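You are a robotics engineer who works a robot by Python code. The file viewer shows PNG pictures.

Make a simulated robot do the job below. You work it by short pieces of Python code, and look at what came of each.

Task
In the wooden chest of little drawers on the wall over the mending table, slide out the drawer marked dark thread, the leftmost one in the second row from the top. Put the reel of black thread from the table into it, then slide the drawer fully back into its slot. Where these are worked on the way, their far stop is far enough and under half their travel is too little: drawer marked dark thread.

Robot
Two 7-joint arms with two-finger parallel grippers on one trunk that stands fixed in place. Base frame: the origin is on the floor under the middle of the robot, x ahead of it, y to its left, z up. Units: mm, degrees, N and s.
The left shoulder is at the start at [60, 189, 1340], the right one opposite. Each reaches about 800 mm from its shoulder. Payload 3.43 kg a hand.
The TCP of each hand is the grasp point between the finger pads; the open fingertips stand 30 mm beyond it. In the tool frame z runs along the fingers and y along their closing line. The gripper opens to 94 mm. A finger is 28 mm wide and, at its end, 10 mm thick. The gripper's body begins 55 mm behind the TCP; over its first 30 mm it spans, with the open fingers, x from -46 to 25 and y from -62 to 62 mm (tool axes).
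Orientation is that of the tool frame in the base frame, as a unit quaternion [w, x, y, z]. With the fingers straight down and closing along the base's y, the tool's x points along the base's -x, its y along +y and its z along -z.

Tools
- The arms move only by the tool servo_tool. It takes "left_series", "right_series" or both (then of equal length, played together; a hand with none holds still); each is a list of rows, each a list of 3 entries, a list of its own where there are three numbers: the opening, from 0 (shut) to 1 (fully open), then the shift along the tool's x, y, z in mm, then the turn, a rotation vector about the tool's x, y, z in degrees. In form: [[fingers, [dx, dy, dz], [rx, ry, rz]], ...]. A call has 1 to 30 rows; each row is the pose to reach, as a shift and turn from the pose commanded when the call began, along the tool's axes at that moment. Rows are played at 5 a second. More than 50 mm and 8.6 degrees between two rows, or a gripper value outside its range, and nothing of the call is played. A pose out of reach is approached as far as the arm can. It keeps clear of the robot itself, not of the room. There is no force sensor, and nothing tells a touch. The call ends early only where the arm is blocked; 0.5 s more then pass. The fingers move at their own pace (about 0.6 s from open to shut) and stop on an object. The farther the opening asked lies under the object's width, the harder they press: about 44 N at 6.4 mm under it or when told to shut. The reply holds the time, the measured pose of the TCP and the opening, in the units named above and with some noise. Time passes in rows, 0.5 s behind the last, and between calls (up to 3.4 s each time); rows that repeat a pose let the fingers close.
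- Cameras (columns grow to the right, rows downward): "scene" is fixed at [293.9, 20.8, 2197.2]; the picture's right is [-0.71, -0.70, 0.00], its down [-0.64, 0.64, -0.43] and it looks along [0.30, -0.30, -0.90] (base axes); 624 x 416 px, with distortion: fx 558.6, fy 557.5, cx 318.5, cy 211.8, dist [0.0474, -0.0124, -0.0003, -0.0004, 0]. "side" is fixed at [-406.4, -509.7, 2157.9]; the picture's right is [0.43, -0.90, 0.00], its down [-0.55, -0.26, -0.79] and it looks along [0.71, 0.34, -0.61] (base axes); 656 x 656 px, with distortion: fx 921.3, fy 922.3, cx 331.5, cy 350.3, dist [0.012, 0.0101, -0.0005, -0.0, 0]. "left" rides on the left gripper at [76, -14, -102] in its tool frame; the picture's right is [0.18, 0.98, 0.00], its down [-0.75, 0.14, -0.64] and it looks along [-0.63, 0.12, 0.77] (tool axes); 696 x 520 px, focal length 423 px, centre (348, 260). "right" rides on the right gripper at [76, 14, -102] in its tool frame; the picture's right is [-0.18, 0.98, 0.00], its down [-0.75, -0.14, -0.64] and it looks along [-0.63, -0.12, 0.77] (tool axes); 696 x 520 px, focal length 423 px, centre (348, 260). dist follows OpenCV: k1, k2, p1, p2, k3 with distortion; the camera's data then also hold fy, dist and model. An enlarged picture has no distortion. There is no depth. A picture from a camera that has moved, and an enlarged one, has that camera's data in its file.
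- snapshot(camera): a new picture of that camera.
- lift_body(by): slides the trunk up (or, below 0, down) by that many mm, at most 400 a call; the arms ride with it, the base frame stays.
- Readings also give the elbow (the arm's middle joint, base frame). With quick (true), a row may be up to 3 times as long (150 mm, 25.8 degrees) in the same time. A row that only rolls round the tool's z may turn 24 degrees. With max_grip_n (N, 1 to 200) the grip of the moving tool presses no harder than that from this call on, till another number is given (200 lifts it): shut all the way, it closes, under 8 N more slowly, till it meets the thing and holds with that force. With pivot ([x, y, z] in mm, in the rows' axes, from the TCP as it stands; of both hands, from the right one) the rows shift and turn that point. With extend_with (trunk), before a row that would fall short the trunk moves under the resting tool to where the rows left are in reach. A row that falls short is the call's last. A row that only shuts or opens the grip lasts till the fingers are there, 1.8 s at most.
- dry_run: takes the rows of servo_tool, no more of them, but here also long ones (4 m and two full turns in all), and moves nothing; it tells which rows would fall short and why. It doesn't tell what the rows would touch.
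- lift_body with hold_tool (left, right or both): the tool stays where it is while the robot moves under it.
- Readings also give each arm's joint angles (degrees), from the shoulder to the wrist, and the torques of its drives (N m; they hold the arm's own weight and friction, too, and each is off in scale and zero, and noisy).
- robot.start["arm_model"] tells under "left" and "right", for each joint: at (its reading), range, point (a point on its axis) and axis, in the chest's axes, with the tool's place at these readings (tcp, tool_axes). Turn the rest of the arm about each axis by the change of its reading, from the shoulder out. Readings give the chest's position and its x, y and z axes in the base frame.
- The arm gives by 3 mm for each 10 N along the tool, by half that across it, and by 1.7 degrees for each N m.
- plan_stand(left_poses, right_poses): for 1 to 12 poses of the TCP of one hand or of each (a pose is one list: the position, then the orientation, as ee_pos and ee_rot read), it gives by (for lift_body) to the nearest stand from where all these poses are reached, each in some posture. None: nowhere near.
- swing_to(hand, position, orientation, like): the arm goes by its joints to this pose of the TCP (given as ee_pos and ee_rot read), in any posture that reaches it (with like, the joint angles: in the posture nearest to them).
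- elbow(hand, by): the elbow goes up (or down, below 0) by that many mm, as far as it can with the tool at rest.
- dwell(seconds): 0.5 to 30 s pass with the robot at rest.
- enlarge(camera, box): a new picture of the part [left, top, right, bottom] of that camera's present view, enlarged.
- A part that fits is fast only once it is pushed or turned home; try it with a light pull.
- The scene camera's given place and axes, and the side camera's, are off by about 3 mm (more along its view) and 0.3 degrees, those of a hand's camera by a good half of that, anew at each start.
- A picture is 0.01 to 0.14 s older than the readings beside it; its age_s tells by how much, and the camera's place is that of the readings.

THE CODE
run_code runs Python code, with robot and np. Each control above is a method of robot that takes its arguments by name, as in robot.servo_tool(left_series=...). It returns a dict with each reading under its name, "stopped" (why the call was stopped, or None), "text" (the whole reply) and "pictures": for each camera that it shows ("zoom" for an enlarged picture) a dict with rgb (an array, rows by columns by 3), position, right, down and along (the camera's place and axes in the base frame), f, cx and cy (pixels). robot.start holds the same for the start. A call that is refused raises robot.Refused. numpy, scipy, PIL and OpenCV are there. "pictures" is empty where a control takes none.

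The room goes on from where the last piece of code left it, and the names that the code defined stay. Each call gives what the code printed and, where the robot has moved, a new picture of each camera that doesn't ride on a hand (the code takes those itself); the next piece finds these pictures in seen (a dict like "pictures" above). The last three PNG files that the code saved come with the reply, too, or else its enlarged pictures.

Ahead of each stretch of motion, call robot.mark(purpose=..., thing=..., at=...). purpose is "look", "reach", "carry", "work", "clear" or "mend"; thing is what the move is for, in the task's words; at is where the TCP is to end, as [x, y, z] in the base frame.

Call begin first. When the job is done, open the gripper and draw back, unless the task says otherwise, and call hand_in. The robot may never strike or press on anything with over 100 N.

Request:
begin()

```text
The code runs in /workdir/runs/start0.
time_s: 0.0
left_ee_pos: [395.1, 188.2, 1306.8]
left_ee_rot: [-0.001, 0.0, 1.0, -0.001]
left_width: 93.9
left_joint angles: [0.0, 13.7, -5.0, 118.0, 0.0, 53.3, 0.0]
left_joint torques: [0.69, -9.31, -7.48, -6.22, 0.05, 0.01, 0.0]
left_elbow: [157.7, 189.2, 1647.4]
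right_ee_pos: [394.4, -189.6, 1308.0]
right_ee_rot: [-0.001, 0.0, 1.0, 0.0]
right_width: 94.1
right_joint angles: [0.0, 6.4, 8.7, 110.3, 0.0, 54.6, 0.0]
right_joint torques: [0.11, -8.77, -9.83, -3.13, 0.04, 0.07, -0.01]
right_elbow: [155.8, -189.0, 1641.2]
trunk travel left (down, up): [-912.0, 78.0]
chest position: [0.3, 0.3, 1340.1]
chest axes: [[1.0, 0.0, -0.0012], [0.0, 1.0, 0.0], [0.0012, 0.0, 1.0]]
at 0 s; pictures: scene, side
```

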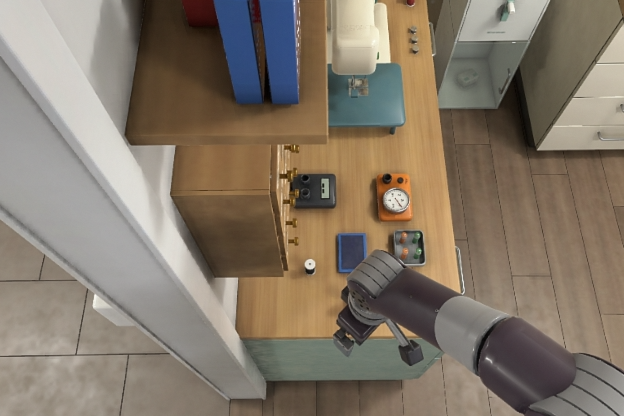

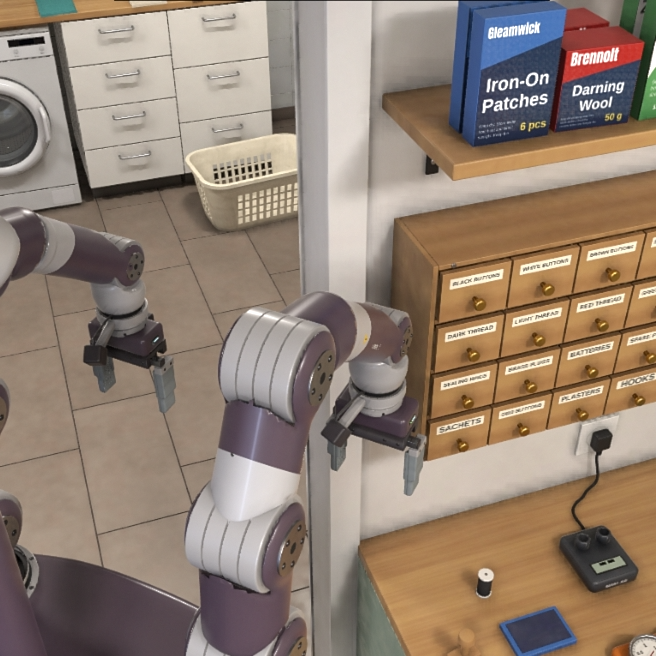

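```python
import pprint
st=robot.start
print(st.keys())
for k,v in st.items():
    if k not in ('pictures','text'): print(k, v)
for c,p in st['pictures'].items():
    print(c,{k:(v if k!='rgb' else v.shape) for k,v in p.items()})
from PIL import Image
def save(p,n):
    Image.fromarray(p['rgb']).save(n)
z1=robot.enlarge(camera='side',box=[410,240,560,470])['pictures']['zoom']
z2=robot.enlarge(camera='scene',box=[240,130,380,290])['pictures']['zoom']
z3=robot.enlarge(camera='side',box=[400,520,600,656])['pictures']['zoom']
for z in (z1,z2,z3): print({k:(v if k!='rgb' else v.shape) for k,v in z.items()})
save(z1,'z1.png');save(z2,'z2.png');save(z3,'z3.png')
```

```text
dict_keys(['stopped', 'text', 'time_s', 'left_ee_pos', 'left_ee_rot', 'left_width', 'left_joint angles', 'left_joint torques', 'left_elbow', 'right_ee_pos', 'right_ee_rot', 'right_width', 'right_joint angles', 'right_joint torques', 'right_elbow', 'trunk travel left (down, up)', 'chest position', 'chest axes', 'pictures', 'arm_model'])
stopped None
time_s 0.0
left_ee_pos [395.1, 188.2, 1306.8]
left_ee_rot [-0.001, 0.0, 1.0, -0.001]
left_width 93.9
left_joint angles [0.0, 13.7, -5.0, 118.0, 0.0, 53.3, 0.0]
left_joint torques [0.69, -9.31, -7.48, -6.22, 0.05, 0.01, 0.0]
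left_elbow [157.7, 189.2, 1647.4]
right_ee_pos [394.4, -189.6, 1308.0]
right_ee_rot [-0.001, 0.0, 1.0, 0.0]
right_width 94.1
right_joint angles [0.0, 6.4, 8.7, 110.3, 0.0, 54.6, 0.0]
right_joint torques [0.11, -8.77, -9.83, -3.13, 0.04, 0.07, -0.01]
right_elbow [155.8, -189.0, 1641.2]
trunk travel left (down, up) [-912.0, 78.0]
chest position [0.3, 0.3, 1340.1]
chest axes [[1.0, 0.0, -0.0012], [0.0, 1.0, 0.0], [0.0012, 0.0, 1.0]]
arm_model {'left': {'at': [0.0, 13.68, -5.02, 118.0, -0.01, 53.34, 0.0], 'range': [[-129.0, 129.0], [-18.0, 155.0], [-26.0, 95.0], [2.0, 147.0], [-164.0, 164.0], [-115.0, 55.0], [-172.0, 172.0]], 'point': [[58.6, 188.8, -99.5], [58.4, 188.8, 0.5], [95.8, 188.8, 154.8], [153.8, 188.8, 306.6], [244.0, 188.8, 282.8], [391.7, 188.8, 173.2], [391.7, 188.8, 103.2]], 'axis': [[-0.0012, 0.0, 1.0], [0.0, 1.0, 0.0], [0.0, 1.0, 0.0], [0.0, 1.0, 0.0], [-0.8029, 0.0, 0.596], [0.0001, 1.0, 0.0001], [-0.0012, -0.0001, 1.0]], 'slides': [False, False, False, False, False, False, False], 'tcp': [391.9, 188.8, -31.8], 'tool_axes': [[-1.0, 0.0001, -0.0012], [0.0001, 1.0, 0.0001], [0.0012, 0.0001, -1.0]]}, 'right': {'at': [0.0, 6.42, 8.73, 110.3, -0.01, 54.55, 0.0], 'range': [[-129.0, 129.0], [-18.0, 155.0], [-26.0, 95.0], [2.0, 147.0], [-164.0, 164.0], [-115.0, 55.0], [-172.0, 172.0]], 'point': [[58.6, -188.8, -99.5], [58.4, -188.8, 0.5], [76.0, -188.8, 158.3], [150.8, -188.8, 302.5], [241.5, -188.8, 280.7], [391.4, -188.8, 174.2], [391.5, -188.8, 104.2]], 'axis': [[0.0012, 0.0, -1.0], [0.0, 1.0, 0.0], [0.0, 1.0, 0.0], [0.0, 1.0, 0.0], [0.8153, 0.0, -0.5791], [-0.0001, 1.0, -0.0001], [0.0011, -0.0001, -1.0]], 'slides': [False, False, False, False, False, False, False], 'tcp': [391.6, -188.8, -30.8], 'tool_axes': [[-1.0, 0.0, -0.0011], [0.0, 1.0, -0.0001], [0.0011,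 -0.0001, -1.0]]}}
scene {'position': array([ 293.9,   20.8, 2197.2]), 'right': array([-0.71  , -0.7042,  0.    ]), 'down': array([-0.6369,  0.6421, -0.4268]), 'along': array([ 0.3005, -0.303 , -0.9044]), 'f': 558.6, 'cx': 318.5, 'cy': 211.8, 'fy': 557.5, 'dist': array([ 0.0474, -0.0124, -0.0003, -0.0004,  0.    ]), 'model': 'radial', 'age_s': 0.072, 'rgb': (416, 624, 3)}
right {'position': array([ 318.6, -175.3, 1410. ]), 'right': array([ 1.848e-01,  9.828e-01, -3.000e-04]), 'down': array([ 0.7544, -0.1416,  0.641 ]), 'along': array([ 0.6299, -0.1187, -0.7675]), 'f': 422.9, 'cx': 348.0, 'cy': 260.0, 'age_s': 0.02, 'rgb': (520, 696, 3)}
left {'position': array([ 318.9,  175.5, 1409.7]), 'right': array([-0.185 ,  0.9827,  0.002 ]), 'down': array([0.7553, 0.1409, 0.6401]), 'along': array([ 0.6287,  0.1199, -0.7683]), 'f': 422.9, 'cx': 348.0, 'cy': 260.0, 'age_s': 0.046, 'rgb': (520, 696, 3)}
side {'position': array([-406.4, -509.7, 2157.9]), 'right': array([ 0.4308, -0.9024,  0.    ]), 'down': array([-0.5533, -0.2641, -0.79  ]), 'along': array([ 0.7129,  0.3404, -0.6131]), 'f': 921.3, 'cx': 331.5, 'cy': 350.3, 'fy': 922.3, 'dist': array([ 0.012 ,  0.0101, -0.0005, -0.    ,  0.    ]), 'model': 'radial', 'age_s': 0.107, 'rgb': (656, 656, 3)}
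{'position': array([-406.4, -509.7, 2157.9]), 'right': array([ 0.4308, -0.9024,  0.    ]), 'down': array([-0.5533, -0.2641, -0.79  ]), 'along': array([ 0.7129,  0.3404, -0.6131]), 'f': 2631.5, 'cx': -110.2, 'cy': 314.3, 'age_s': 0.107, 'rgb': (656, 656, 3)}
{'position': array([ 293.9,   20.8, 2197.2]), 'right': array([-0.71  , -0.7042,  0.    ]), 'down': array([-0.6369,  0.6421, -0.4268]), 'along': array([ 0.3005, -0.303 , -0.9044]), 'f': 1443.1, 'cx': 333.8, 'cy': 211.5, 'age_s': 0.072, 'rgb': (414, 624, 3)}
{'position': array([-406.4, -509.7, 2157.9]), 'right': array([ 0.4308, -0.9024,  0.    ]), 'down': array([-0.5533, -0.2641, -0.79  ]), 'along': array([ 0.7129,  0.3404, -0.6131]), 'f': 3025.6, 'cx': -224.6, 'cy': -451.0, 'age_s': 0.107, 'rgb': (656, 656, 3)}
at 0 s; pictures: z1.png, z2.png, z3.png
```

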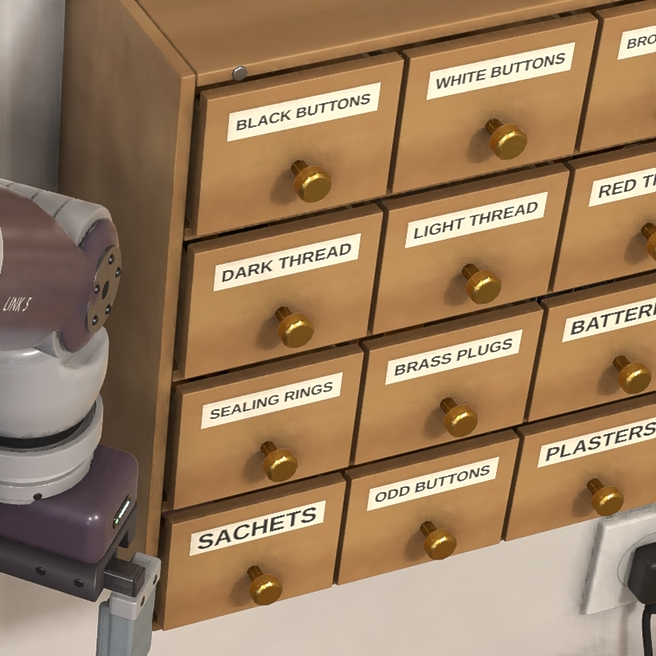

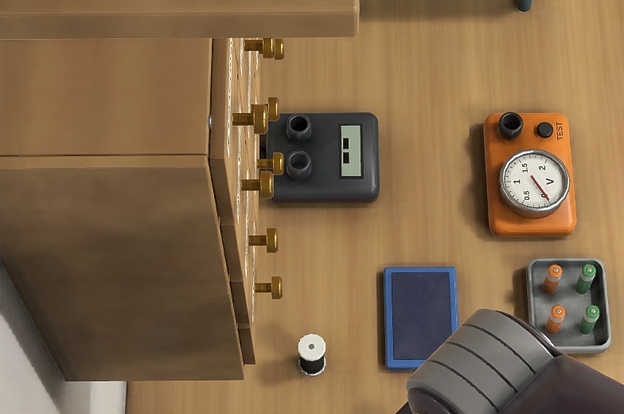

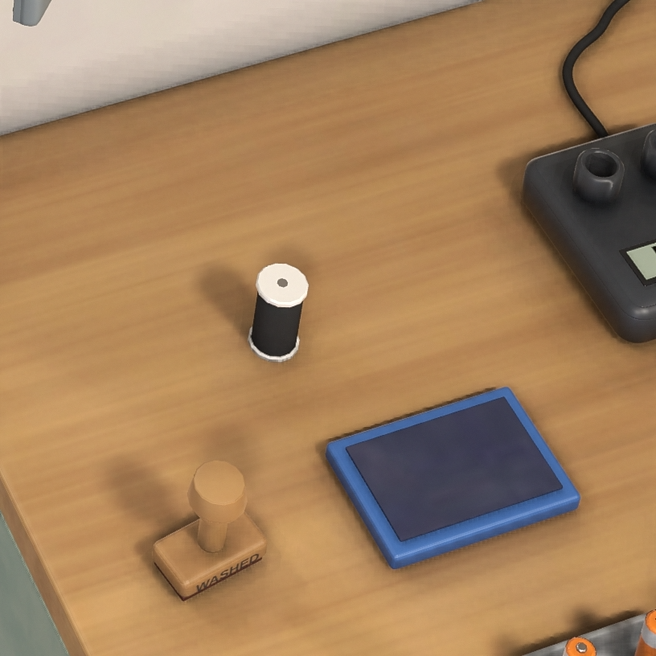

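```python
import cv2
from scipy.spatial.transform import Rotation as Rot
np.set_printoptions(precision=2,suppress=True,linewidth=150)
def ray(p,u,v):
    if 'dist' in p and p.get('dist') is not None:
        K=np.array([[p['f'],0,p['cx']],[0,p.get('fy',p['f']),p['cy']],[0,0,1]])
        x,y=cv2.undistortPoints(np.array([[[u,v]]],float),K,np.array(p['dist']))[0,0]
    else:
        x=(u-p['cx'])/p['f'];y=(v-p['cy'])/p['f']
    d=p['along']+x*p['right']+y*p['down']
    return np.array(p['position'],float),d/np.linalg.norm(d)
def tri(*obs):
    A=np.zeros((3,3));b=np.zeros(3);rs=[]
    for p,u,v in obs:
        o,d=ray(p,u,v);M=np.eye(3)-np.outer(d,d);A+=M;b+=M@o;rs.append((o,M))
    X=np.linalg.solve(A,b)
    return X,[float(np.linalg.norm(M@(X-o))) for o,M in rs]
def proj(p,X):
    d=np.array(X,float)-p['position'];x=d@p['right']/(d@p['along']);y=d@p['down']/(d@p['along'])
    if 'dist' in p and p.get('dist') is not None:
        k1,k2,p1,p2,k3=p['dist'];r2=x*x+y*y;f=1+k1*r2+k2*r2*r2+k3*r2**3
        x,y=x*f+2*p1*x*y+p2*(r2+2*x*x),y*f+p1*(r2+2*y*y)+2*p2*x*y
    return np.array([p['cx']+p['f']*x,p['cy']+p.get('fy',p['f'])*y])
def onplane(p,u,v,P0,n):
    o,d=ray(p,u,v);n=np.array(n,float);return o+d*((np.array(P0)-o)@n)/(d@n)
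def onz(p,u,v,z): return onplane(p,u,v,[0,0,z],[0,0,1])
for nm,a,b in [('k1',(314,185),(260,119)),('k2',(296,331),(266,184)),('k3',(281,466),(272,239)),('k4',(266,590),(277,287)),('corner top',(193,75),(209,155))]:
    print(nm,tri((z1,*a),(z2,*b)))
print('reel top',tri((z3,282,283),(z2,311.5,346.5)))
print('pad',tri((z3,328,445),(z2,385,369)),tri((z3,509,389),(z2,385,267)),tri((z3,579,494),(z2,456,267)))
save(st['pictures']['right'],'r.png');save(st['pictures']['left'],'l.png')
```

```text
k1 (array([ 622.96, -247.11, 1429.43]), [2.0995964548515693, 2.0995964548515156])
k2 (array([ 623.27, -247.1 , 1339.66]), [2.3872363242451735, 2.3872363242450962])
k3 (array([ 623.26, -247.77, 1249.73]), [2.3599101827265723, 2.359910182726691])
k4 (array([ 622.61, -247.76, 1160.49]), [2.1472557719660212, 2.1472557719660568])
corner top (array([ 600.07, -189.72, 1489.96]), [2.8039275355384166, 2.8039275355384645])
reel top (array([ 651.33, -307.97,  852.12]), [2.092701963543273, 2.0927019635431288])
pad (array([ 593.91, -355.12,  808.85]), [0.6994293710275686, 0.6994293710275155]) (array([ 669.75, -433.47,  811.08]), [2.6215633270922947, 2.6215633270920913]) (array([ 615.64, -483.12,  818.02]), [2.5207216795068654, 2.520721679506655])
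at 0 s; pictures: r.png, l.png
```

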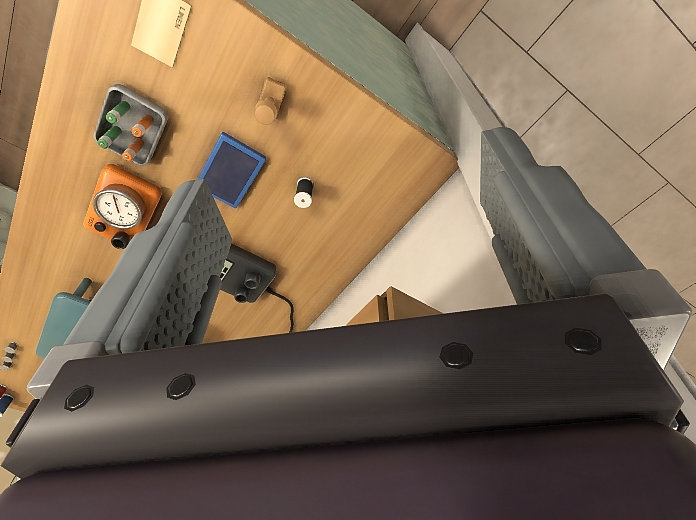

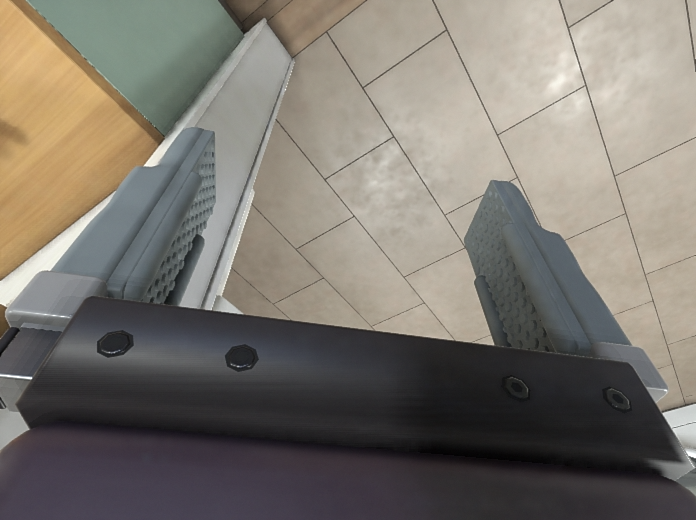

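```python
def zoom(cam,box,name=None):
    z=robot.enlarge(camera=cam,box=box)['pictures']['zoom']
    if name: save(z,name)
    return z
z4=zoom('side',[360,60,560,300],'z4.png')
z5=zoom('scene',[110,90,350,300],'z5.png')
z6=zoom('side',[425,300,515,390],'z6.png')
```

```text
at 0 s; pictures: z4.png, z5.png, z6.png
```

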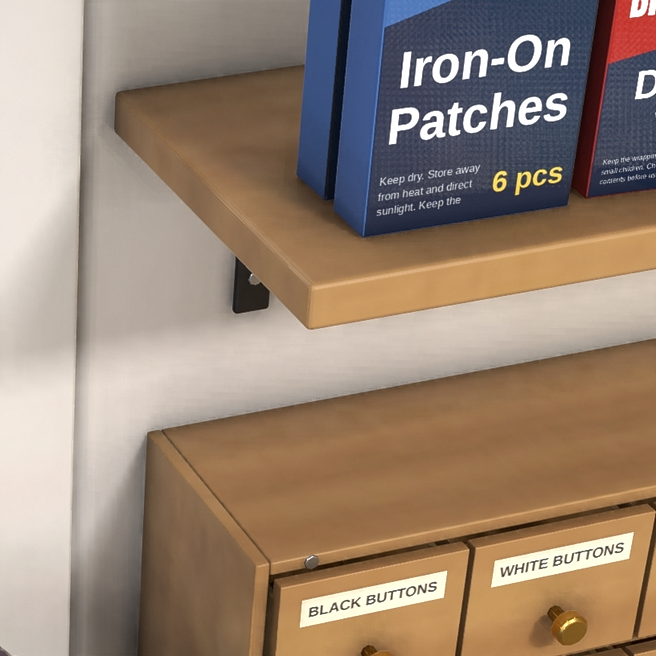

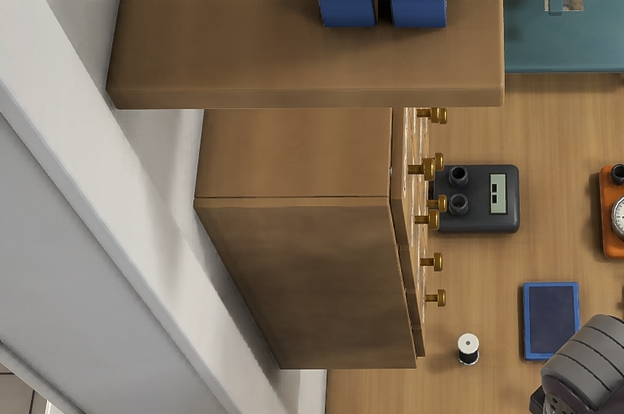

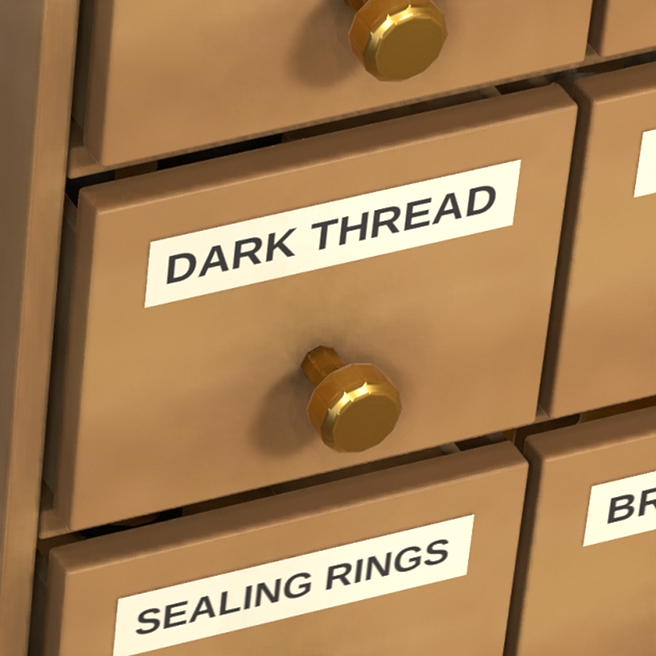

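```python
N=np.array([-0.71,-0.7042,0]);A=np.array([0.7042,-0.71,0]);Z=np.array([0,0,1.])
def room(X): return np.array([X@A,X@N,X[2]])
def base(s,d,z): return s*A+d*N+z*Z
for nm,a,b in [('shelf front top',(z4,311,288),(z5,504,88)),('shelf front bot',(z4,309,329),(z5,502,107)),('shelf back top',(z4,117,93),(z5,107,89)),('chest back top',(z4,148,433),(z5,195,198)),('chest front top',(z4,257,566),(z5,388,197)),('chest front bot',(z1,157,630),(z5,416,368)),('knob2 face',(z6,361,419),(z2,273,184)),('knob2 base',(z6,320,363),(z2,243,184))]:
    X,e=tri(a,b);print(nm,X,room(X),np.round(e,1))
z7=zoom('scene',[270,160,320,215],'z7.png')
z8=zoom('side',[440,220,656,436],'z8.png')
z9=zoom('scene',[280,245,340,285],'z9.png')
```

```text
shelf front top [ 521.88 -223.54 1680.46] [ 526.22 -213.12 1680.46] [2.6 2.6]
shelf front bot [ 522.93 -223.51 1660.68] [ 526.94 -213.88 1660.68] [2. 2.]
shelf back top [ 678.69  -68.91 1679.34] [ 526.86 -433.34 1679.34] [2.1 2.1]
chest back top [ 698.2   -88.47 1488.72] [ 554.48 -433.42 1488.72] [5. 5.]
chest front top [ 599.39 -186.92 1489.58] [ 554.81 -293.94 1489.58] [5. 5.]
chest front bot [ 601.49 -189.6  1121.4 ] [ 558.18 -293.54 1121.4 ] [3.3 3.3]
knob2 face [ 619.28 -249.71 1341.07] [ 613.39 -263.84 1341.07] [2.6 2.6]
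knob2 base [ 633.86 -236.2  1340.16] [ 614.07 -283.72 1340.16] [2.4 2.4]
at 0 s; pictures: z7.png, z8.png, z9.png
```

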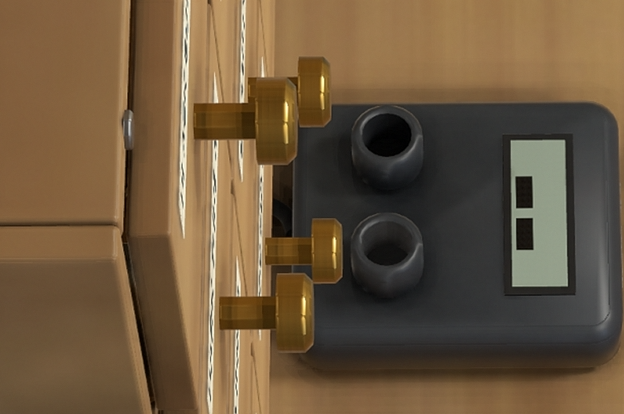

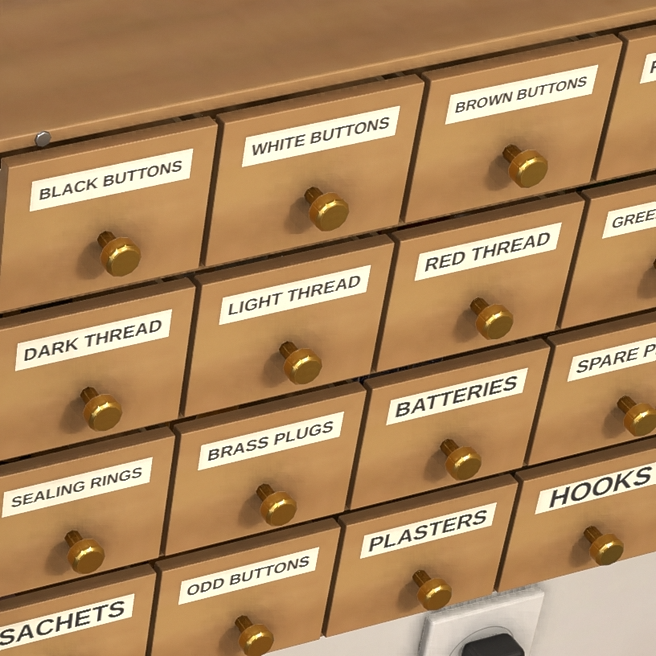

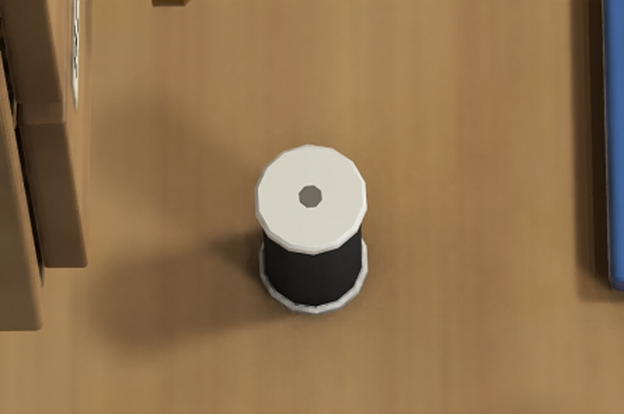

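```python
for nm,a,b in [('k11 face',(z8,121,261),(z7,294,121)),('k21 face',(z6,361,419),(z7,312,312)),('k21 base',(z6,320,363),(z7,220,313)),('k22',(z8,304,368),(z7,329,91)),('nail',(z8,42,138),(z7,128,129))]:
    X,e=tri(a,b);print(nm,X,room(X),np.round(e,1))
# wall direction from the knob row, on a level plane
for zz,pts in [(1430.5,[(121,261),(331,214),(530,170)]),(1340.5,[(104,415),(304,368),(496,323)]),(1250.5,[(87,558),(279,510),(464,464),(641,420)]),(1160.5,[(257,640),(434,595),(606,550)])]:
    P=np.array([room(onz(z8,u,v,zz)) for u,v in pts]);print(P)
rz=zoom('right',[250,130,350,230],'rz.png')
print({k:v for k,v in rz.items() if k!='rgb'})
z10=zoom('side',[455,552,515,612],'z10.png')
```

```text
k11 face [ 618.5  -248.6  1431.45] [ 612.06 -264.07 1431.45] [2.9 2.9]
k21 face [ 619.   -249.58 1341.09] [ 613.1  -263.73 1341.09] [2.4 2.4]
k21 base [ 634.71 -235.61 1339.14] [ 614.24 -284.72 1339.14] [2. 2.]
k22 [ 671.05 -310.92 1342.85] [ 693.31 -257.49 1342.85] [18.7 18.7]
nail [ 617.26 -206.13 1485.73] [ 581.03 -293.1  1485.73] [2.3 2.3]
[[ 609.22 -263.91 1430.5 ]
 [ 717.8  -266.   1430.5 ]
 [ 825.28 -267.67 1430.5 ]]
[[ 610.89 -265.38 1340.5 ]
 [ 718.19 -266.7  1340.5 ]
 [ 825.67 -267.94 1340.5 ]]
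[[ 611.36 -265.93 1250.5 ]
 [ 718.43 -267.28 1250.5 ]
 [ 825.83 -268.45 1250.5 ]
 [ 932.79 -269.6  1250.5 ]]
[[ 719.65 -268.47 1160.5 ]
 [ 825.58 -268.65 1160.5 ]
 [ 933.04 -269.74 1160.5 ]]
{'position': array([ 318.6, -175.3, 1410. ]), 'right': array([ 0.18,  0.98, -0.  ]), 'down': array([ 0.75, -0.14,  0.64]), 'along': array([ 0.63, -0.12, -0.77]), 'f': 2198.9, 'cx': 597.6, 'cy': 676.0, 'age_s': 0.02}
at 0 s; pictures: rz.png, z10.png
```

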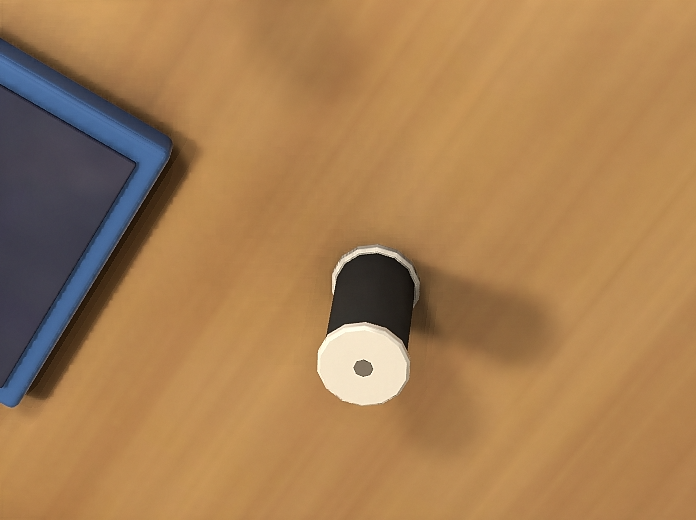

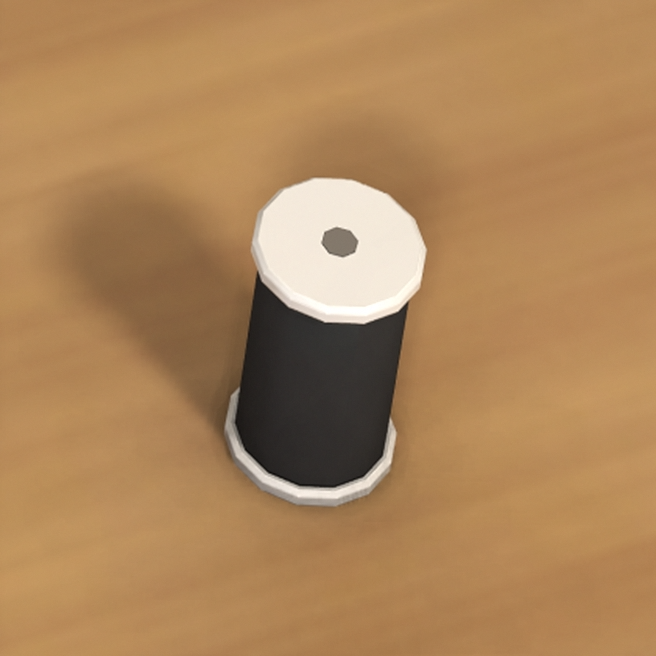

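```python
for obs in [((z10,340,242),(z9,310,196),(rz,363,368)),((z10,340,242),(rz,363,368)),((z9,310,196),(rz,363,368))]:
    X,e=tri(*obs);print(X,room(X),np.round(e,1))
X,e=tri((z10,340,242),(z9,310,196),(rz,363,368))
Xb,e=tri((z10,311,437),(z9,314,265),(rz,376,286));print('bottom',Xb,room(Xb),e)
for p,w in ((z10,175),(z9,112),(rz,92)):
    print('dia',w/p['f']*((X-p['position'])@p['along']))
print('body',152/z10['f']*((X-z10['position'])@z10['along']))
K=base(613,-264,1341)
print('knob dia',80/z7['f']*((K-z7['position'])@z7['along']),'len',38/z7['f']*((K-z7['position'])@z7['along']),'stem',33/z7['f']*((K-z7['position'])@z7['along']), 'all',95/z7['f']*((K-z7['position'])@z7['along']))
# drawer front corners
for u,v in [(96,212),(578,110),(535,420),(72,530)]:
    print(room(onplane(z6,u,v,base(0,-284.5,0),N)))
# table edges etc
sc=st['pictures']['scene']
for u,v in [(239,338),(445,338),(431,25),(463,280)]:
    print(room(onz(sc,u,v,805)))
```

```text
[ 650.78 -308.31  850.63] [ 677.18 -244.94  850.63] [1.8 2.8 2.6]
[ 645.02 -307.2   856.88] [ 672.34 -241.63  856.88] [0.8 0.8]
[ 657.45 -313.04  834.51] [ 685.24 -246.35  834.51] [1. 1.]
bottom [ 650.47 -308.35  801.57] [ 676.99 -244.69  801.57] [1.3598295489580279, 2.256484028381338, 1.921388421059763]
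dia 28.21085175979686
dia 27.618078608778735
dia 27.377103934363024
body 24.50313981422356
knob dia 18.17381802576742 len 8.632563562239525 stem 7.496699935629062 all 21.581408905598813
[ 559.53 -284.5  1388.9 ]
[ 663.1  -284.5  1388.55]
[ 663.29 -284.5  1310.98]
[ 560.43 -284.5  1309.76]
[ 501.97 -420.59  805.  ]
[502.3   90.49 805.  ]
[1520.97  142.05  805.  ]
[652.85 151.99 805.  ]
at 0 s; pictures: none, as the robot has not moved
```

```python
from scipy.optimize import least_squares
AM=st['arm_model']['right']
q0=np.array(AM['at']);PT=np.array(AM['point']);AX=np.array(AM['axis']);AX/=np.linalg.norm(AX,axis=1)[:,None];RG=np.array(AM['range'])
T0=np.array(AM['tcp']);R0=np.array(AM['tool_axes']).T
CH=np.array(st['chest axes']).T
def fk(q,cz=1340.1):
    R=np.eye(3);t=np.zeros(3);pts=[]
    for i in range(7):
        pts.append(R@PT[i]+t)
        Ri=Rot.from_rotvec(AX[i]*np.radians(q[i]-q0[i])).as_matrix()
        t=R@(PT[i]-Ri@PT[i])+t;R=R@Ri
    c=np.array([0.3,0.3,cz])
    return CH@(R@T0+t)+c,CH@R@R0,np.array([CH@p+c for p in pts])
def ik(p,R,qi,cz=1340.1,w=0.02):
    qi=np.clip(qi,RG[:,0]+.5,RG[:,1]-.5)
    def f(q):
        P,Rr,_=fk(q,cz)
        return np.r_[P-p,Rot.from_matrix(Rr@R.T).as_rotvec()*300,w*(q-qi)]
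    r=least_squares(f,qi,bounds=(RG[:,0],RG[:,1]))
    return r.x,np.linalg.norm(r.fun[:6])
def quat(R):
    x,y,z,w=Rot.from_matrix(R).as_quat();return [float(w),float(x),float(y),float(z)]
def mat(q): return Rot.from_quat([q[1],q[2],q[3],q[0]]).as_matrix()
def ori(tilt,yaw=0):
    # tilt from straight down, towards the wall
    t=np.radians(tilt);z=-N*np.sin(t)-Z*np.cos(t);z/=np.linalg.norm(z);y=-A/np.linalg.norm(A);x=np.cross(y,z)
    return Rot.from_euler('z',yaw,degrees=True).as_matrix()@np.c_[x,y,z]
print(fk(st['right_joint angles'])[:2])
print(ori(90))
for nm,p,R,cz in [('pre',base(612,-200,1341),ori(90),1340),('knob',base(612,-250,1341),ori(90),1340),('out',base(612,-150,1341),ori(90),1340),('back',base(612,-110,1341),ori(90),1340),('over',base(612,-200,1460),ori(30),1340),('in',base(612,-235,1370),ori(30),1340),('reel',base(677,-237,858),ori(30),1040)]:
    for qi in ([25,20,10,100,-60,-70,60],[25,20,10,100,60,-70,-60],[25,20,10,100,140,-70,-140],[25,20,10,100,0,50,0]):
        q,e=ik(p,R,np.array(qi,float),cz)
        if e<3: print(nm,q,round(e,2),room(fk(q,cz)[2][3]))
g1=zoom('side',[310,290,440,500],'g1.png')
g2=zoom('side',[70,230,200,420],'g2.png')
g3=zoom('scene',[320,240,440,375],'g3.png')
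```

```text
(array([ 391.79, -188.47, 1309.11]), array([[-1.,  0., -0.],
       [ 0.,  1.,  0.],
       [ 0.,  0., -1.]]))
[[-0.   -0.7   0.71]
 [-0.    0.71  0.7 ]
 [-1.    0.   -0.  ]]
pre [ 34.09  39.23  14.26  87.68 -81.28 -83.04  38.29] 0.0 [ 419.09   42.98 1529.94]
pre [ 34.09  43.14   6.3   92.66 -81.16 -83.18  37.36] 0.02 [ 422.12   42.38 1533.1 ]
knob [ 27.94  41.53  12.96  84.73 -76.73 -78.8   39.45] 0.0 [ 418.28   15.31 1523.18]
knob [ 27.94  45.34   5.14  89.63 -76.56 -79.01  38.58] 0.03 [ 420.95   14.48 1526.25]
out [ 40.52  37.96  14.97  89.29 -86.27 -87.11  37.67] 0.0 [ 419.57   70.85 1533.54]
out [ 40.52  41.85   7.11  94.22 -86.22 -87.18  36.72] 0.02 [ 422.75   70.59 1536.7 ]
back [ 45.76  37.69  15.14  89.62 -90.41 -90.32  37.54] 0.01 [ 419.67   93.23 1534.28]
back [ 45.75  41.46   7.51  94.4  -90.42 -90.31  36.61] 0.02 [ 422.81   93.25 1537.37]
over [  21.89   38.11   -7.67   55.68 -152.38  -82.    112.32] 0.03 [ 366.43    8.47 1584.58]
in [  18.13   38.5    -2.97   67.28 -150.72  -65.53  107.5 ] 0.02 [ 370.4    -8.88 1573.65]
reel [  21.03   64.71   -0.83   57.56 -144.18  -51.2    93.09] 0.03 [ 450.    -32.5  1146.95]
reel [ 21.03  65.21  -1.95  58.28  35.86  51.11 -86.98] 0.03 [ 450.14  -32.56 1147.41]
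reel [ 21.03  66.15  -3.99  59.52  35.93  50.99 -87.1 ] 0.05 [ 450.39  -32.67 1148.04]
reel [ 21.03  62.07   5.17  53.53  35.5   51.73 -86.41] 0.02 [ 448.85  -31.98 1144.14]
at 0 s; pictures: g1.png, g2.png, g3.png
```

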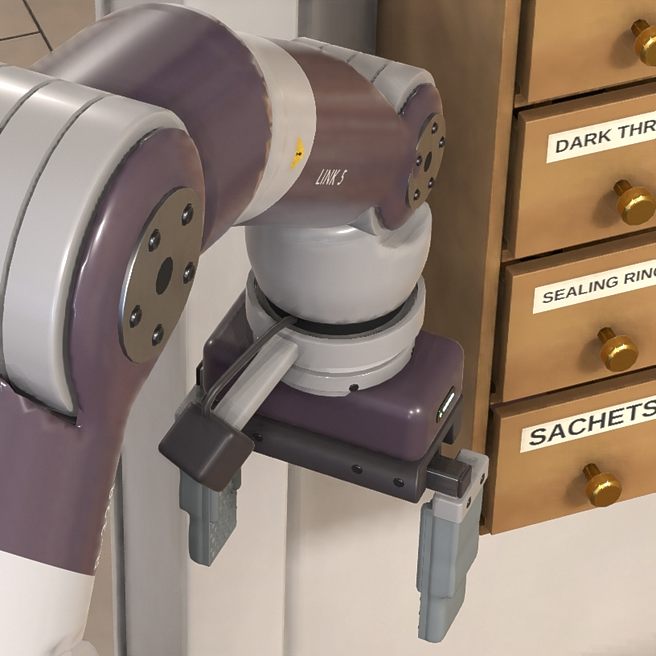

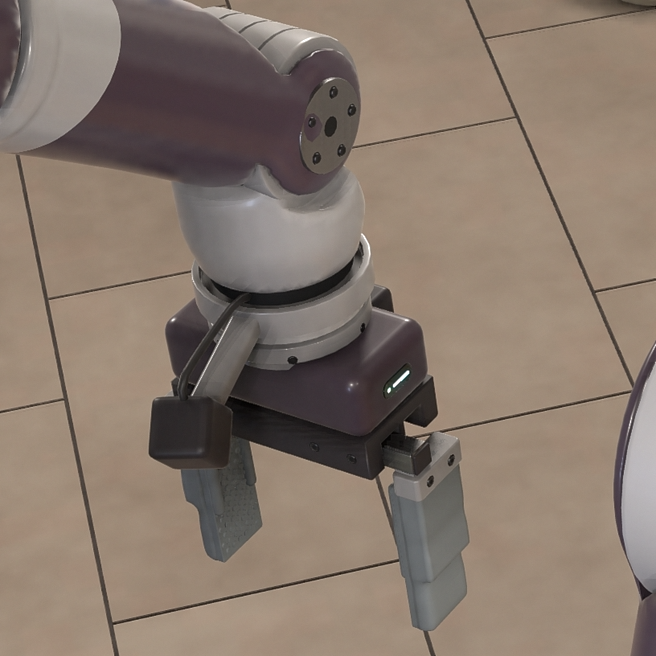

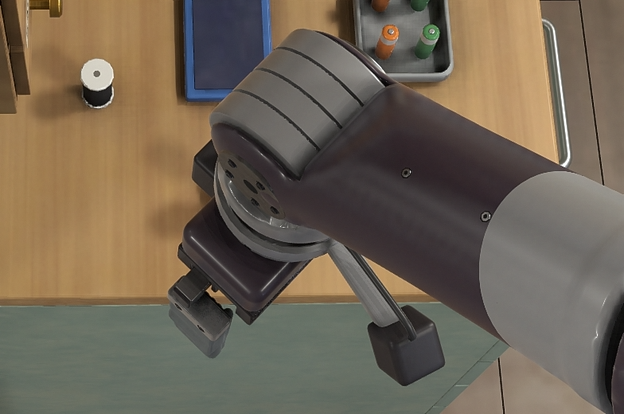

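```python
qs=np.array(st['right_joint angles'])
ppre=base(612,-195,1341)
qpre,e=ik(ppre,ori(90),np.array([34,35,14,92,-81,-83,38.]));print(qpre,e)
for t in np.linspace(0,1,13):
    q=qs+(qpre-qs)*t;P,R,pts=fk(q)
    print(round(t,2),room(P),room(P+R[:,2]*30),room(R[:,2]),q[4:])
def rows_from(p0,R0_,poses):
    out=[]
    for g,p,R in poses:
        out.append([float(g),[float(x) for x in R0_.T@(p-p0)],[float(x) for x in Rot.from_matrix(R0_.T@R).as_rotvec(degrees=True)]])
    return out
def steps(rows):
    pp=np.zeros(3);pr=Rot.identity();o=[]
    for g,d,r in rows:
        r=Rot.from_rotvec(r,degrees=True);o.append((np.linalg.norm(np.array(d)-pp),np.degrees((pr.inv()*r).magnitude())));pp=np.array(d);pr=r
    return np.array(o)
p0=np.array(st['right_ee_pos']);Rs=mat(st['right_ee_rot'])
poses=[(0.5,)+fk(qs+(qpre-qs)*t)[:2] for t in np.linspace(0,1,21)[1:]]
rows=rows_from(p0,Rs,poses);print(steps(rows).max(0))
print(robot.dry_run(right_series=rows)['text'])
```

```text
[ 34.73  39.37  13.73  88.3  -81.75 -83.47  38.11] 0.0009152206928362373
0.0 [ 409.72 -145.45 1309.11] [ 409.71 -145.45 1279.11] [-0.  0. -1.] [ 0.  54.6  0. ]
0.08 [ 468.86 -154.12 1302.16] [ 474.48 -155.95 1272.75] [ 0.19 -0.06 -0.98] [-6.81 43.09  3.18]
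0.17 [ 523.63 -162.93 1301.64] [ 534.25 -166.87 1273.85] [ 0.35 -0.13 -0.93] [-13.63  31.59   6.35]
0.25 [ 571.89 -172.51 1305.92] [ 586.6  -178.93 1280.57] [ 0.49 -0.21 -0.84] [-20.44  20.08   9.53]
0.33 [ 612.01 -183.04 1313.18] [ 629.69 -192.35 1290.81] [ 0.59 -0.31 -0.75] [-27.25   8.58  12.7 ]
0.42 [ 642.88 -194.22 1321.63] [ 662.28 -206.77 1302.5 ] [ 0.65 -0.42 -0.64] [-34.06  -2.93  15.88]
0.5 [ 663.92 -205.27 1329.72] [ 683.72 -221.28 1313.87] [ 0.66 -0.53 -0.53] [-40.88 -14.43  19.05]
0.58 [ 675.07 -214.99 1336.3 ] [ 693.98 -234.51 1323.58] [ 0.63 -0.65 -0.42] [-47.69 -25.94  22.23]
0.67 [ 676.75 -221.98 1340.72] [ 693.55 -244.82 1330.91] [ 0.56 -0.76 -0.33] [-54.5  -37.45  25.4 ]
0.75 [ 669.85 -224.74 1342.87] [ 683.46 -250.5  1335.72] [ 0.45 -0.86 -0.24] [-61.31 -48.95  28.58]
0.83 [ 655.62 -221.86 1343.11] [ 665.2  -249.9  1338.41] [ 0.32 -0.93 -0.16] [-68.13 -60.46  31.76]
0.92 [ 635.7  -212.2  1342.18] [ 640.65 -241.7  1339.81] [ 0.16 -0.98 -0.08] [-74.94 -71.96  34.93]
1.0 [ 612. -195. 1341.] [ 612. -225. 1341.] [ 0. -1. -0.] [-81.75 -83.47  38.11]
[35.12  7.05]
every row is in reach
at 0 s; pictures: scene, side
```

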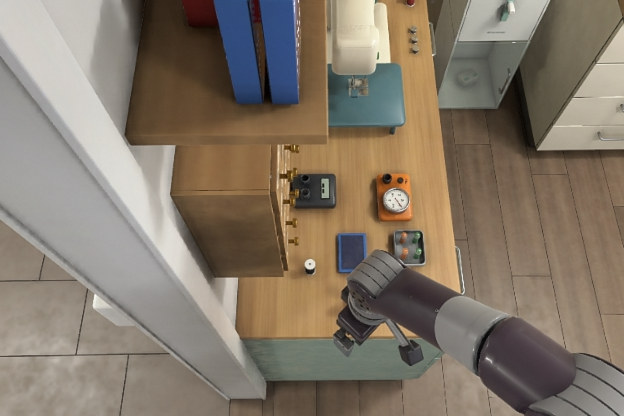

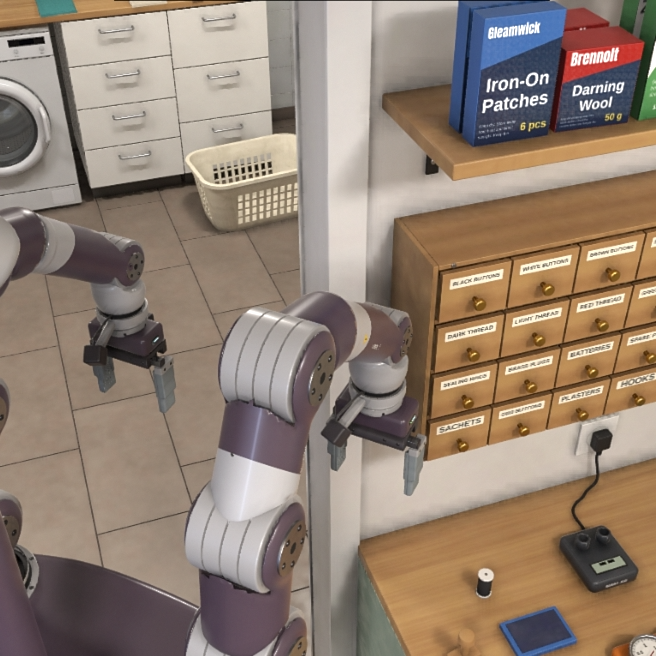

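```python
def wristpath(qa,qb,pfun,ts,cz=1340.1):
    out=[]
    for t in ts:
        qi=qa+(qb-qa)*t
        def f(x):
            q=qi.copy();q[:4]=x
            return np.r_[fk(q,cz)[0]-pfun(t),0.05*(x-qi[:4])]
        x=least_squares(f,qi[:4]).x;q=qi.copy();q[:4]=x;out.append(q)
    return out
def bez(*P):
    P=[np.array(p,float) for p in P]
    def f(t):
        Q=P
        while len(Q)>1: Q=[a+(b-a)*t for a,b in zip(Q[:-1],Q[1:])]
        return Q[0]
    return f
def ease(n,a=0.25):
    # trapezoid speed
    t=np.linspace(0,1,n+1);v=np.minimum(1,np.minimum((t[:-1]+t[1:])/2,1-(t[:-1]+t[1:])/2)/a+0.15);s=np.cumsum(v);return s/s[-1]
ppre=base(612,-200,1341)
qpre,e=ik(ppre,ori(90),np.array([34,35,14,92,-81,-83,38.]))
pf=bez(p0,base(590,-140,1335),ppre)
ts=ease(19,0.15)
Q=wristpath(qs,qpre,pf,ts)
poses=[(1-0.55*t,pf(t),fk(q)[1]) for t,q in zip(ts,Q)]
for (g,P,R),q in zip(poses,Q): print(room(P),room(P+30*R[:,2]),q)
rows=rows_from(p0,Rs,poses);print(steps(rows).max(0))
print(robot.dry_run(right_series=rows)['text'])
```

```text
[ 419.1  -146.28 1309.03] [ 420.46 -146.74 1279.06] [  0.28   6.15   8.71 110.7   -1.56  51.97   0.73]
[ 432.74 -145.97 1311.11] [ 436.82 -147.45 1281.42] [  0.59   4.72   8.74 112.58  -4.79  46.49   2.25]
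[ 452.02 -145.9  1314.07] [ 459.66 -148.95 1285.21] [  1.35   3.04   8.96 115.2   -9.57  38.39   4.5 ]
[ 470.22 -146.28 1316.88] [ 480.86 -150.99 1289.22] [  2.54   1.85   9.34 117.58 -14.35  30.3    6.74]
[ 487.35 -147.13 1319.55] [ 500.43 -153.59 1293.33] [  4.19   1.16   9.85 119.61 -19.13  22.2    8.99]
[ 503.4  -148.43 1322.07] [ 518.38 -156.74 1297.44] [  6.26   0.94  10.46 121.23 -23.91  14.11  11.24]
[ 518.37 -150.2  1324.44] [ 534.75 -160.45 1301.49] [  8.72   1.2   11.14 122.37 -28.69   6.01  13.48]
[ 532.26 -152.43 1326.68] [ 549.55 -164.7  1305.45] [ 11.49   1.93  11.86 122.99 -33.46  -2.08  15.73]
[ 545.08 -155.11 1328.76] [ 562.81 -169.48 1309.29] [ 14.49   3.13  12.61 123.04 -38.24 -10.18  17.97]
[ 556.82 -158.26 1330.7 ] [ 574.55 -174.78 1313.03] [ 17.6    4.81  13.37 122.49 -43.02 -18.28  20.22]
[ 567.49 -161.86 1332.5 ] [ 584.77 -180.59 1316.67] [ 20.74   6.98  14.11 121.29 -47.8  -26.37  22.47]
[ 577.08 -165.93 1334.15] [ 593.47 -186.86 1320.25] [ 23.78   9.66  14.81 119.39 -52.58 -34.47  24.71]
[ 585.59 -170.46 1335.65] [ 600.62 -193.55 1323.8 ] [ 26.62  12.91  15.43 116.73 -57.36 -42.56  26.96]
[ 593.02 -175.44 1337.01] [ 606.21 -200.6  1327.35] [ 29.14  16.76  15.9  113.21 -62.14 -50.66  29.21]
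[ 599.38 -180.89 1338.23] [ 610.19 -207.9  1330.91] [ 31.24  21.27  16.13 108.73 -66.92 -58.76  31.45]
[ 604.66 -186.79 1339.3 ] [ 612.51 -215.34 1334.44] [ 32.82  26.51  15.97 103.18 -71.7  -66.85  33.7 ]
[ 608.87 -193.16 1340.22] [ 613.13 -222.76 1337.87] [ 33.79  32.56  15.24  96.37 -76.48 -74.95  35.94]
[ 611.1  -197.73 1340.76] [ 612.56 -227.68 1340.03] [ 34.07  37.16  14.28  90.95 -79.71 -80.42  37.46]
[ 612. -200. 1341.] [ 612. -230. 1341.] [ 34.09  39.54  13.65  88.07 -81.27 -83.06  38.19]
[19.5   8.62]
every row is in reach
at 0 s; pictures: scene, side
```

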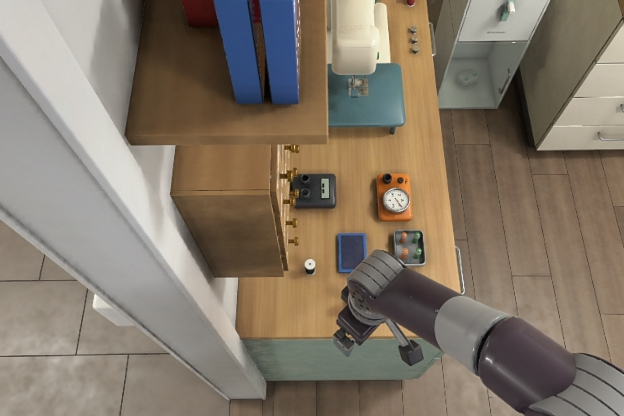

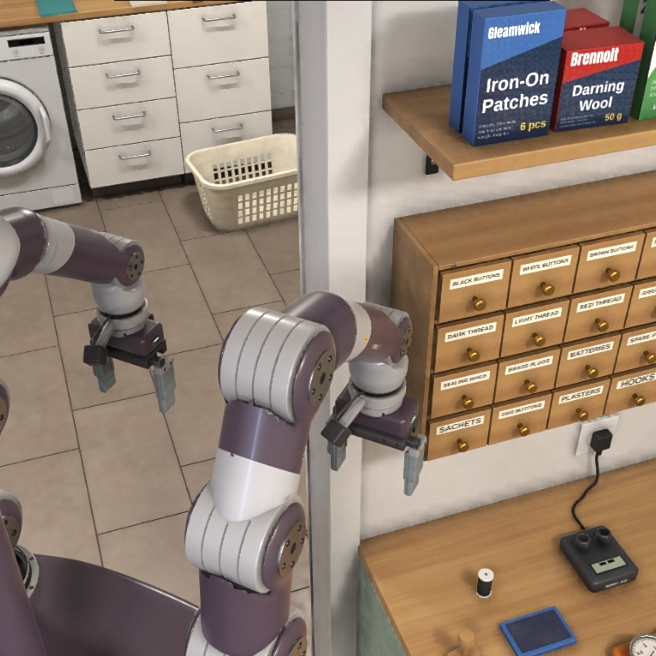

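```python
cmd={'p':p0.copy(),'R':Rs.copy()}
def show(r):
    p=np.array(r['right_ee_pos']);R=mat(r['right_ee_rot'])
    print('stopped',r['stopped'],'t',r['time_s'],'room',room(p),'cmd',room(cmd['p']),'w',r['right_width'],'rot err',Rot.from_matrix(cmd['R'].T@R).as_rotvec(degrees=True))
    print(' q',r['right_joint angles'],'tq',r['right_joint torques'],'chest',r['chest position'])
def go(poses,**kw):
    rows=rows_from(cmd['p'],cmd['R'],poses)
    r=robot.servo_tool(right_series=rows,**kw)
    cmd['p']=np.array(poses[-1][1],float);cmd['R']=poses[-1][2]
    show(r)
    return r
ts=ease(21,0.15)
Q=wristpath(qs,qpre,pf,ts)
poses=[(1-0.55*t,pf(t),fk(q)[1]) for t,q in zip(ts,Q)]
poses[-1]=(0.45,ppre,ori(90))
rows=rows_from(p0,Rs,poses);print(steps(rows).max(0))
d=robot.dry_run(right_series=rows)['text'];print(d)
if 'every row is in reach' in d:
    robot.mark(purpose='reach',thing='knob of the drawer marked dark thread',at=[float(x) for x in base(612,-250,1341)])
    r=go(poses);print(r['text'])
    h1=robot.snapshot(camera='right')['pictures']['right'];save(h1,'h1.png')
```

```text
[17.04  7.52]
every row is in reach
stopped None t 5.5 room [ 609.77 -199.57 1342.5 ] cmd [ 612. -200. 1341.] w 42.5 rot err [-0.03 -0.18  0.01]
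 q [34.2, 44.1, 2.9, 96.2, -81.0, -83.7, 36.2] tq [0.08, -14.94, -12.1, -2.85, 0.57, -0.69, 0.03] chest [2.5, -0.5, 1340.9]
time_s: 5.5
left_ee_pos: [395.3, 187.5, 1308.0]
left_ee_rot: [-0.001, 0.0, 1.0, -0.001]
left_width: 93.9
left_joint angles: [0.0, 11.2, -0.2, 115.6, 0.0, 53.4, 0.0]
left_joint torques: [0.74, -9.27, -7.78, -6.17, 0.05, 0.02, -0.02]
left_elbow: [157.8, 189.1, 1646.8]
right_ee_pos: [571.1, -292.4, 1342.5]
right_ee_rot: [0.655, -0.269, 0.653, 0.27]
right_width: 42.5
right_joint angles: [34.2, 44.1, 2.9, 96.2, -81.0, -83.7, 36.2]
right_joint torques: [0.08, -14.94, -12.1, -2.85, 0.57, -0.69, 0.03]
right_elbow: [267.7, -332.2, 1538.5]
right joints allow a turn about the tool's z of: [130.0, -210.0]
trunk travel left (down, up): [-912.0, 78.0]
chest position: [2.5, -0.5, 1340.9]
chest axes: [[1.0, 0.0, -0.0015], [0.0, 1.0, 0.0007], [0.0015, -0.0007, 1.0]]
at 6 s; pictures: scene, side, h1.png
```

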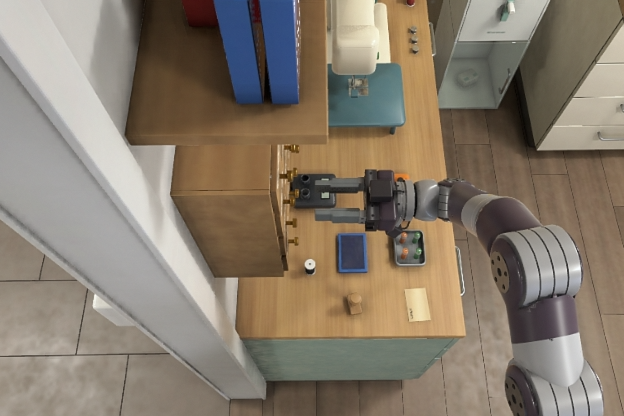

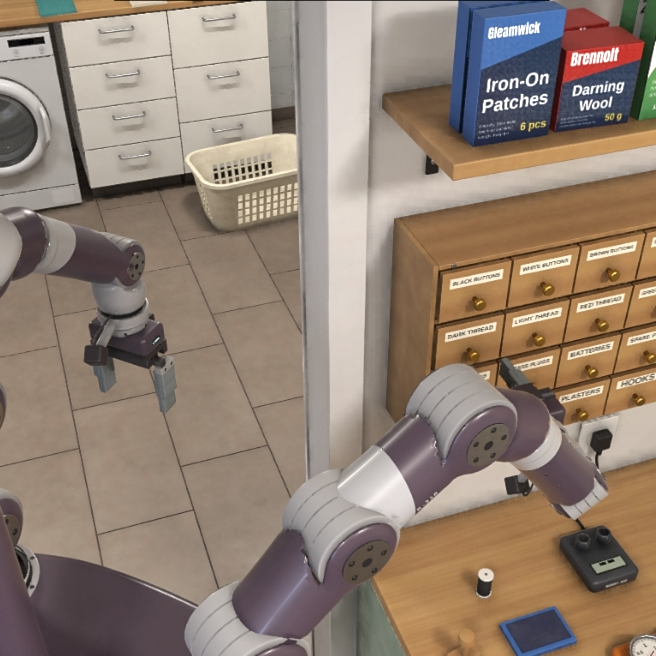

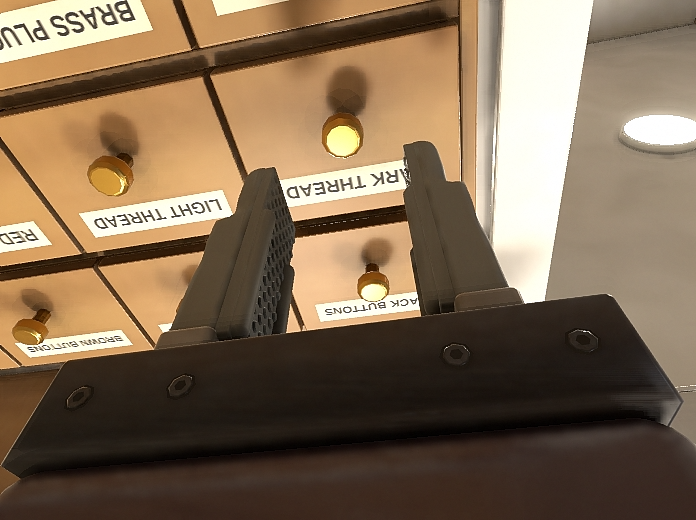

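```python
hz=zoom('right',[290,90,400,190],'hz.png')
sz=zoom('scene',[275,165,365,230],'sz.png')
print({k:v for k,v in hz.items() if k!='rgb'})
for nm,a,b in [('k21',(h1,343,141),(z7,312,312)),('k21 side',(h1,343,141),(z6,361,419)),('k22',(h1,107,181),(z8,304,368)),('k11',(h1,373,291),(z8,121,261)),('k13',(h1,27,335),(z8,530,170)),('k22s',(h1,107,181),(z7,341,251))]:
    X,e=tri(a,b);print(nm,room(X),np.round(e,1))
```

```text
{'position': array([ 488.7, -354.7, 1266.7]), 'right': array([-0.69,  0.7 ,  0.18]), 'down': array([-0.36, -0.56,  0.75]), 'along': array([0.63, 0.45, 0.63]), 'f': 2198.9, 'cx': 363.6, 'cy': 884.0, 'age_s': 0.03}
k21 [ 613.44 -263.87 1341.85] [1.8 1.8]
k21 side [ 611.29 -263.6  1340.53] [0.6 0.6]
k22 [ 718.98 -266.   1340.56] [1. 1.]
k11 [ 611.25 -264.84 1429.74] [1.3 1.3]
k13 [ 826.41 -267.2  1429.93] [1.2 1.2]
k22s [ 669.44 -240.65 1312.79] [27.6 27.6]
at 6 s; pictures: hz.png, sz.png
```

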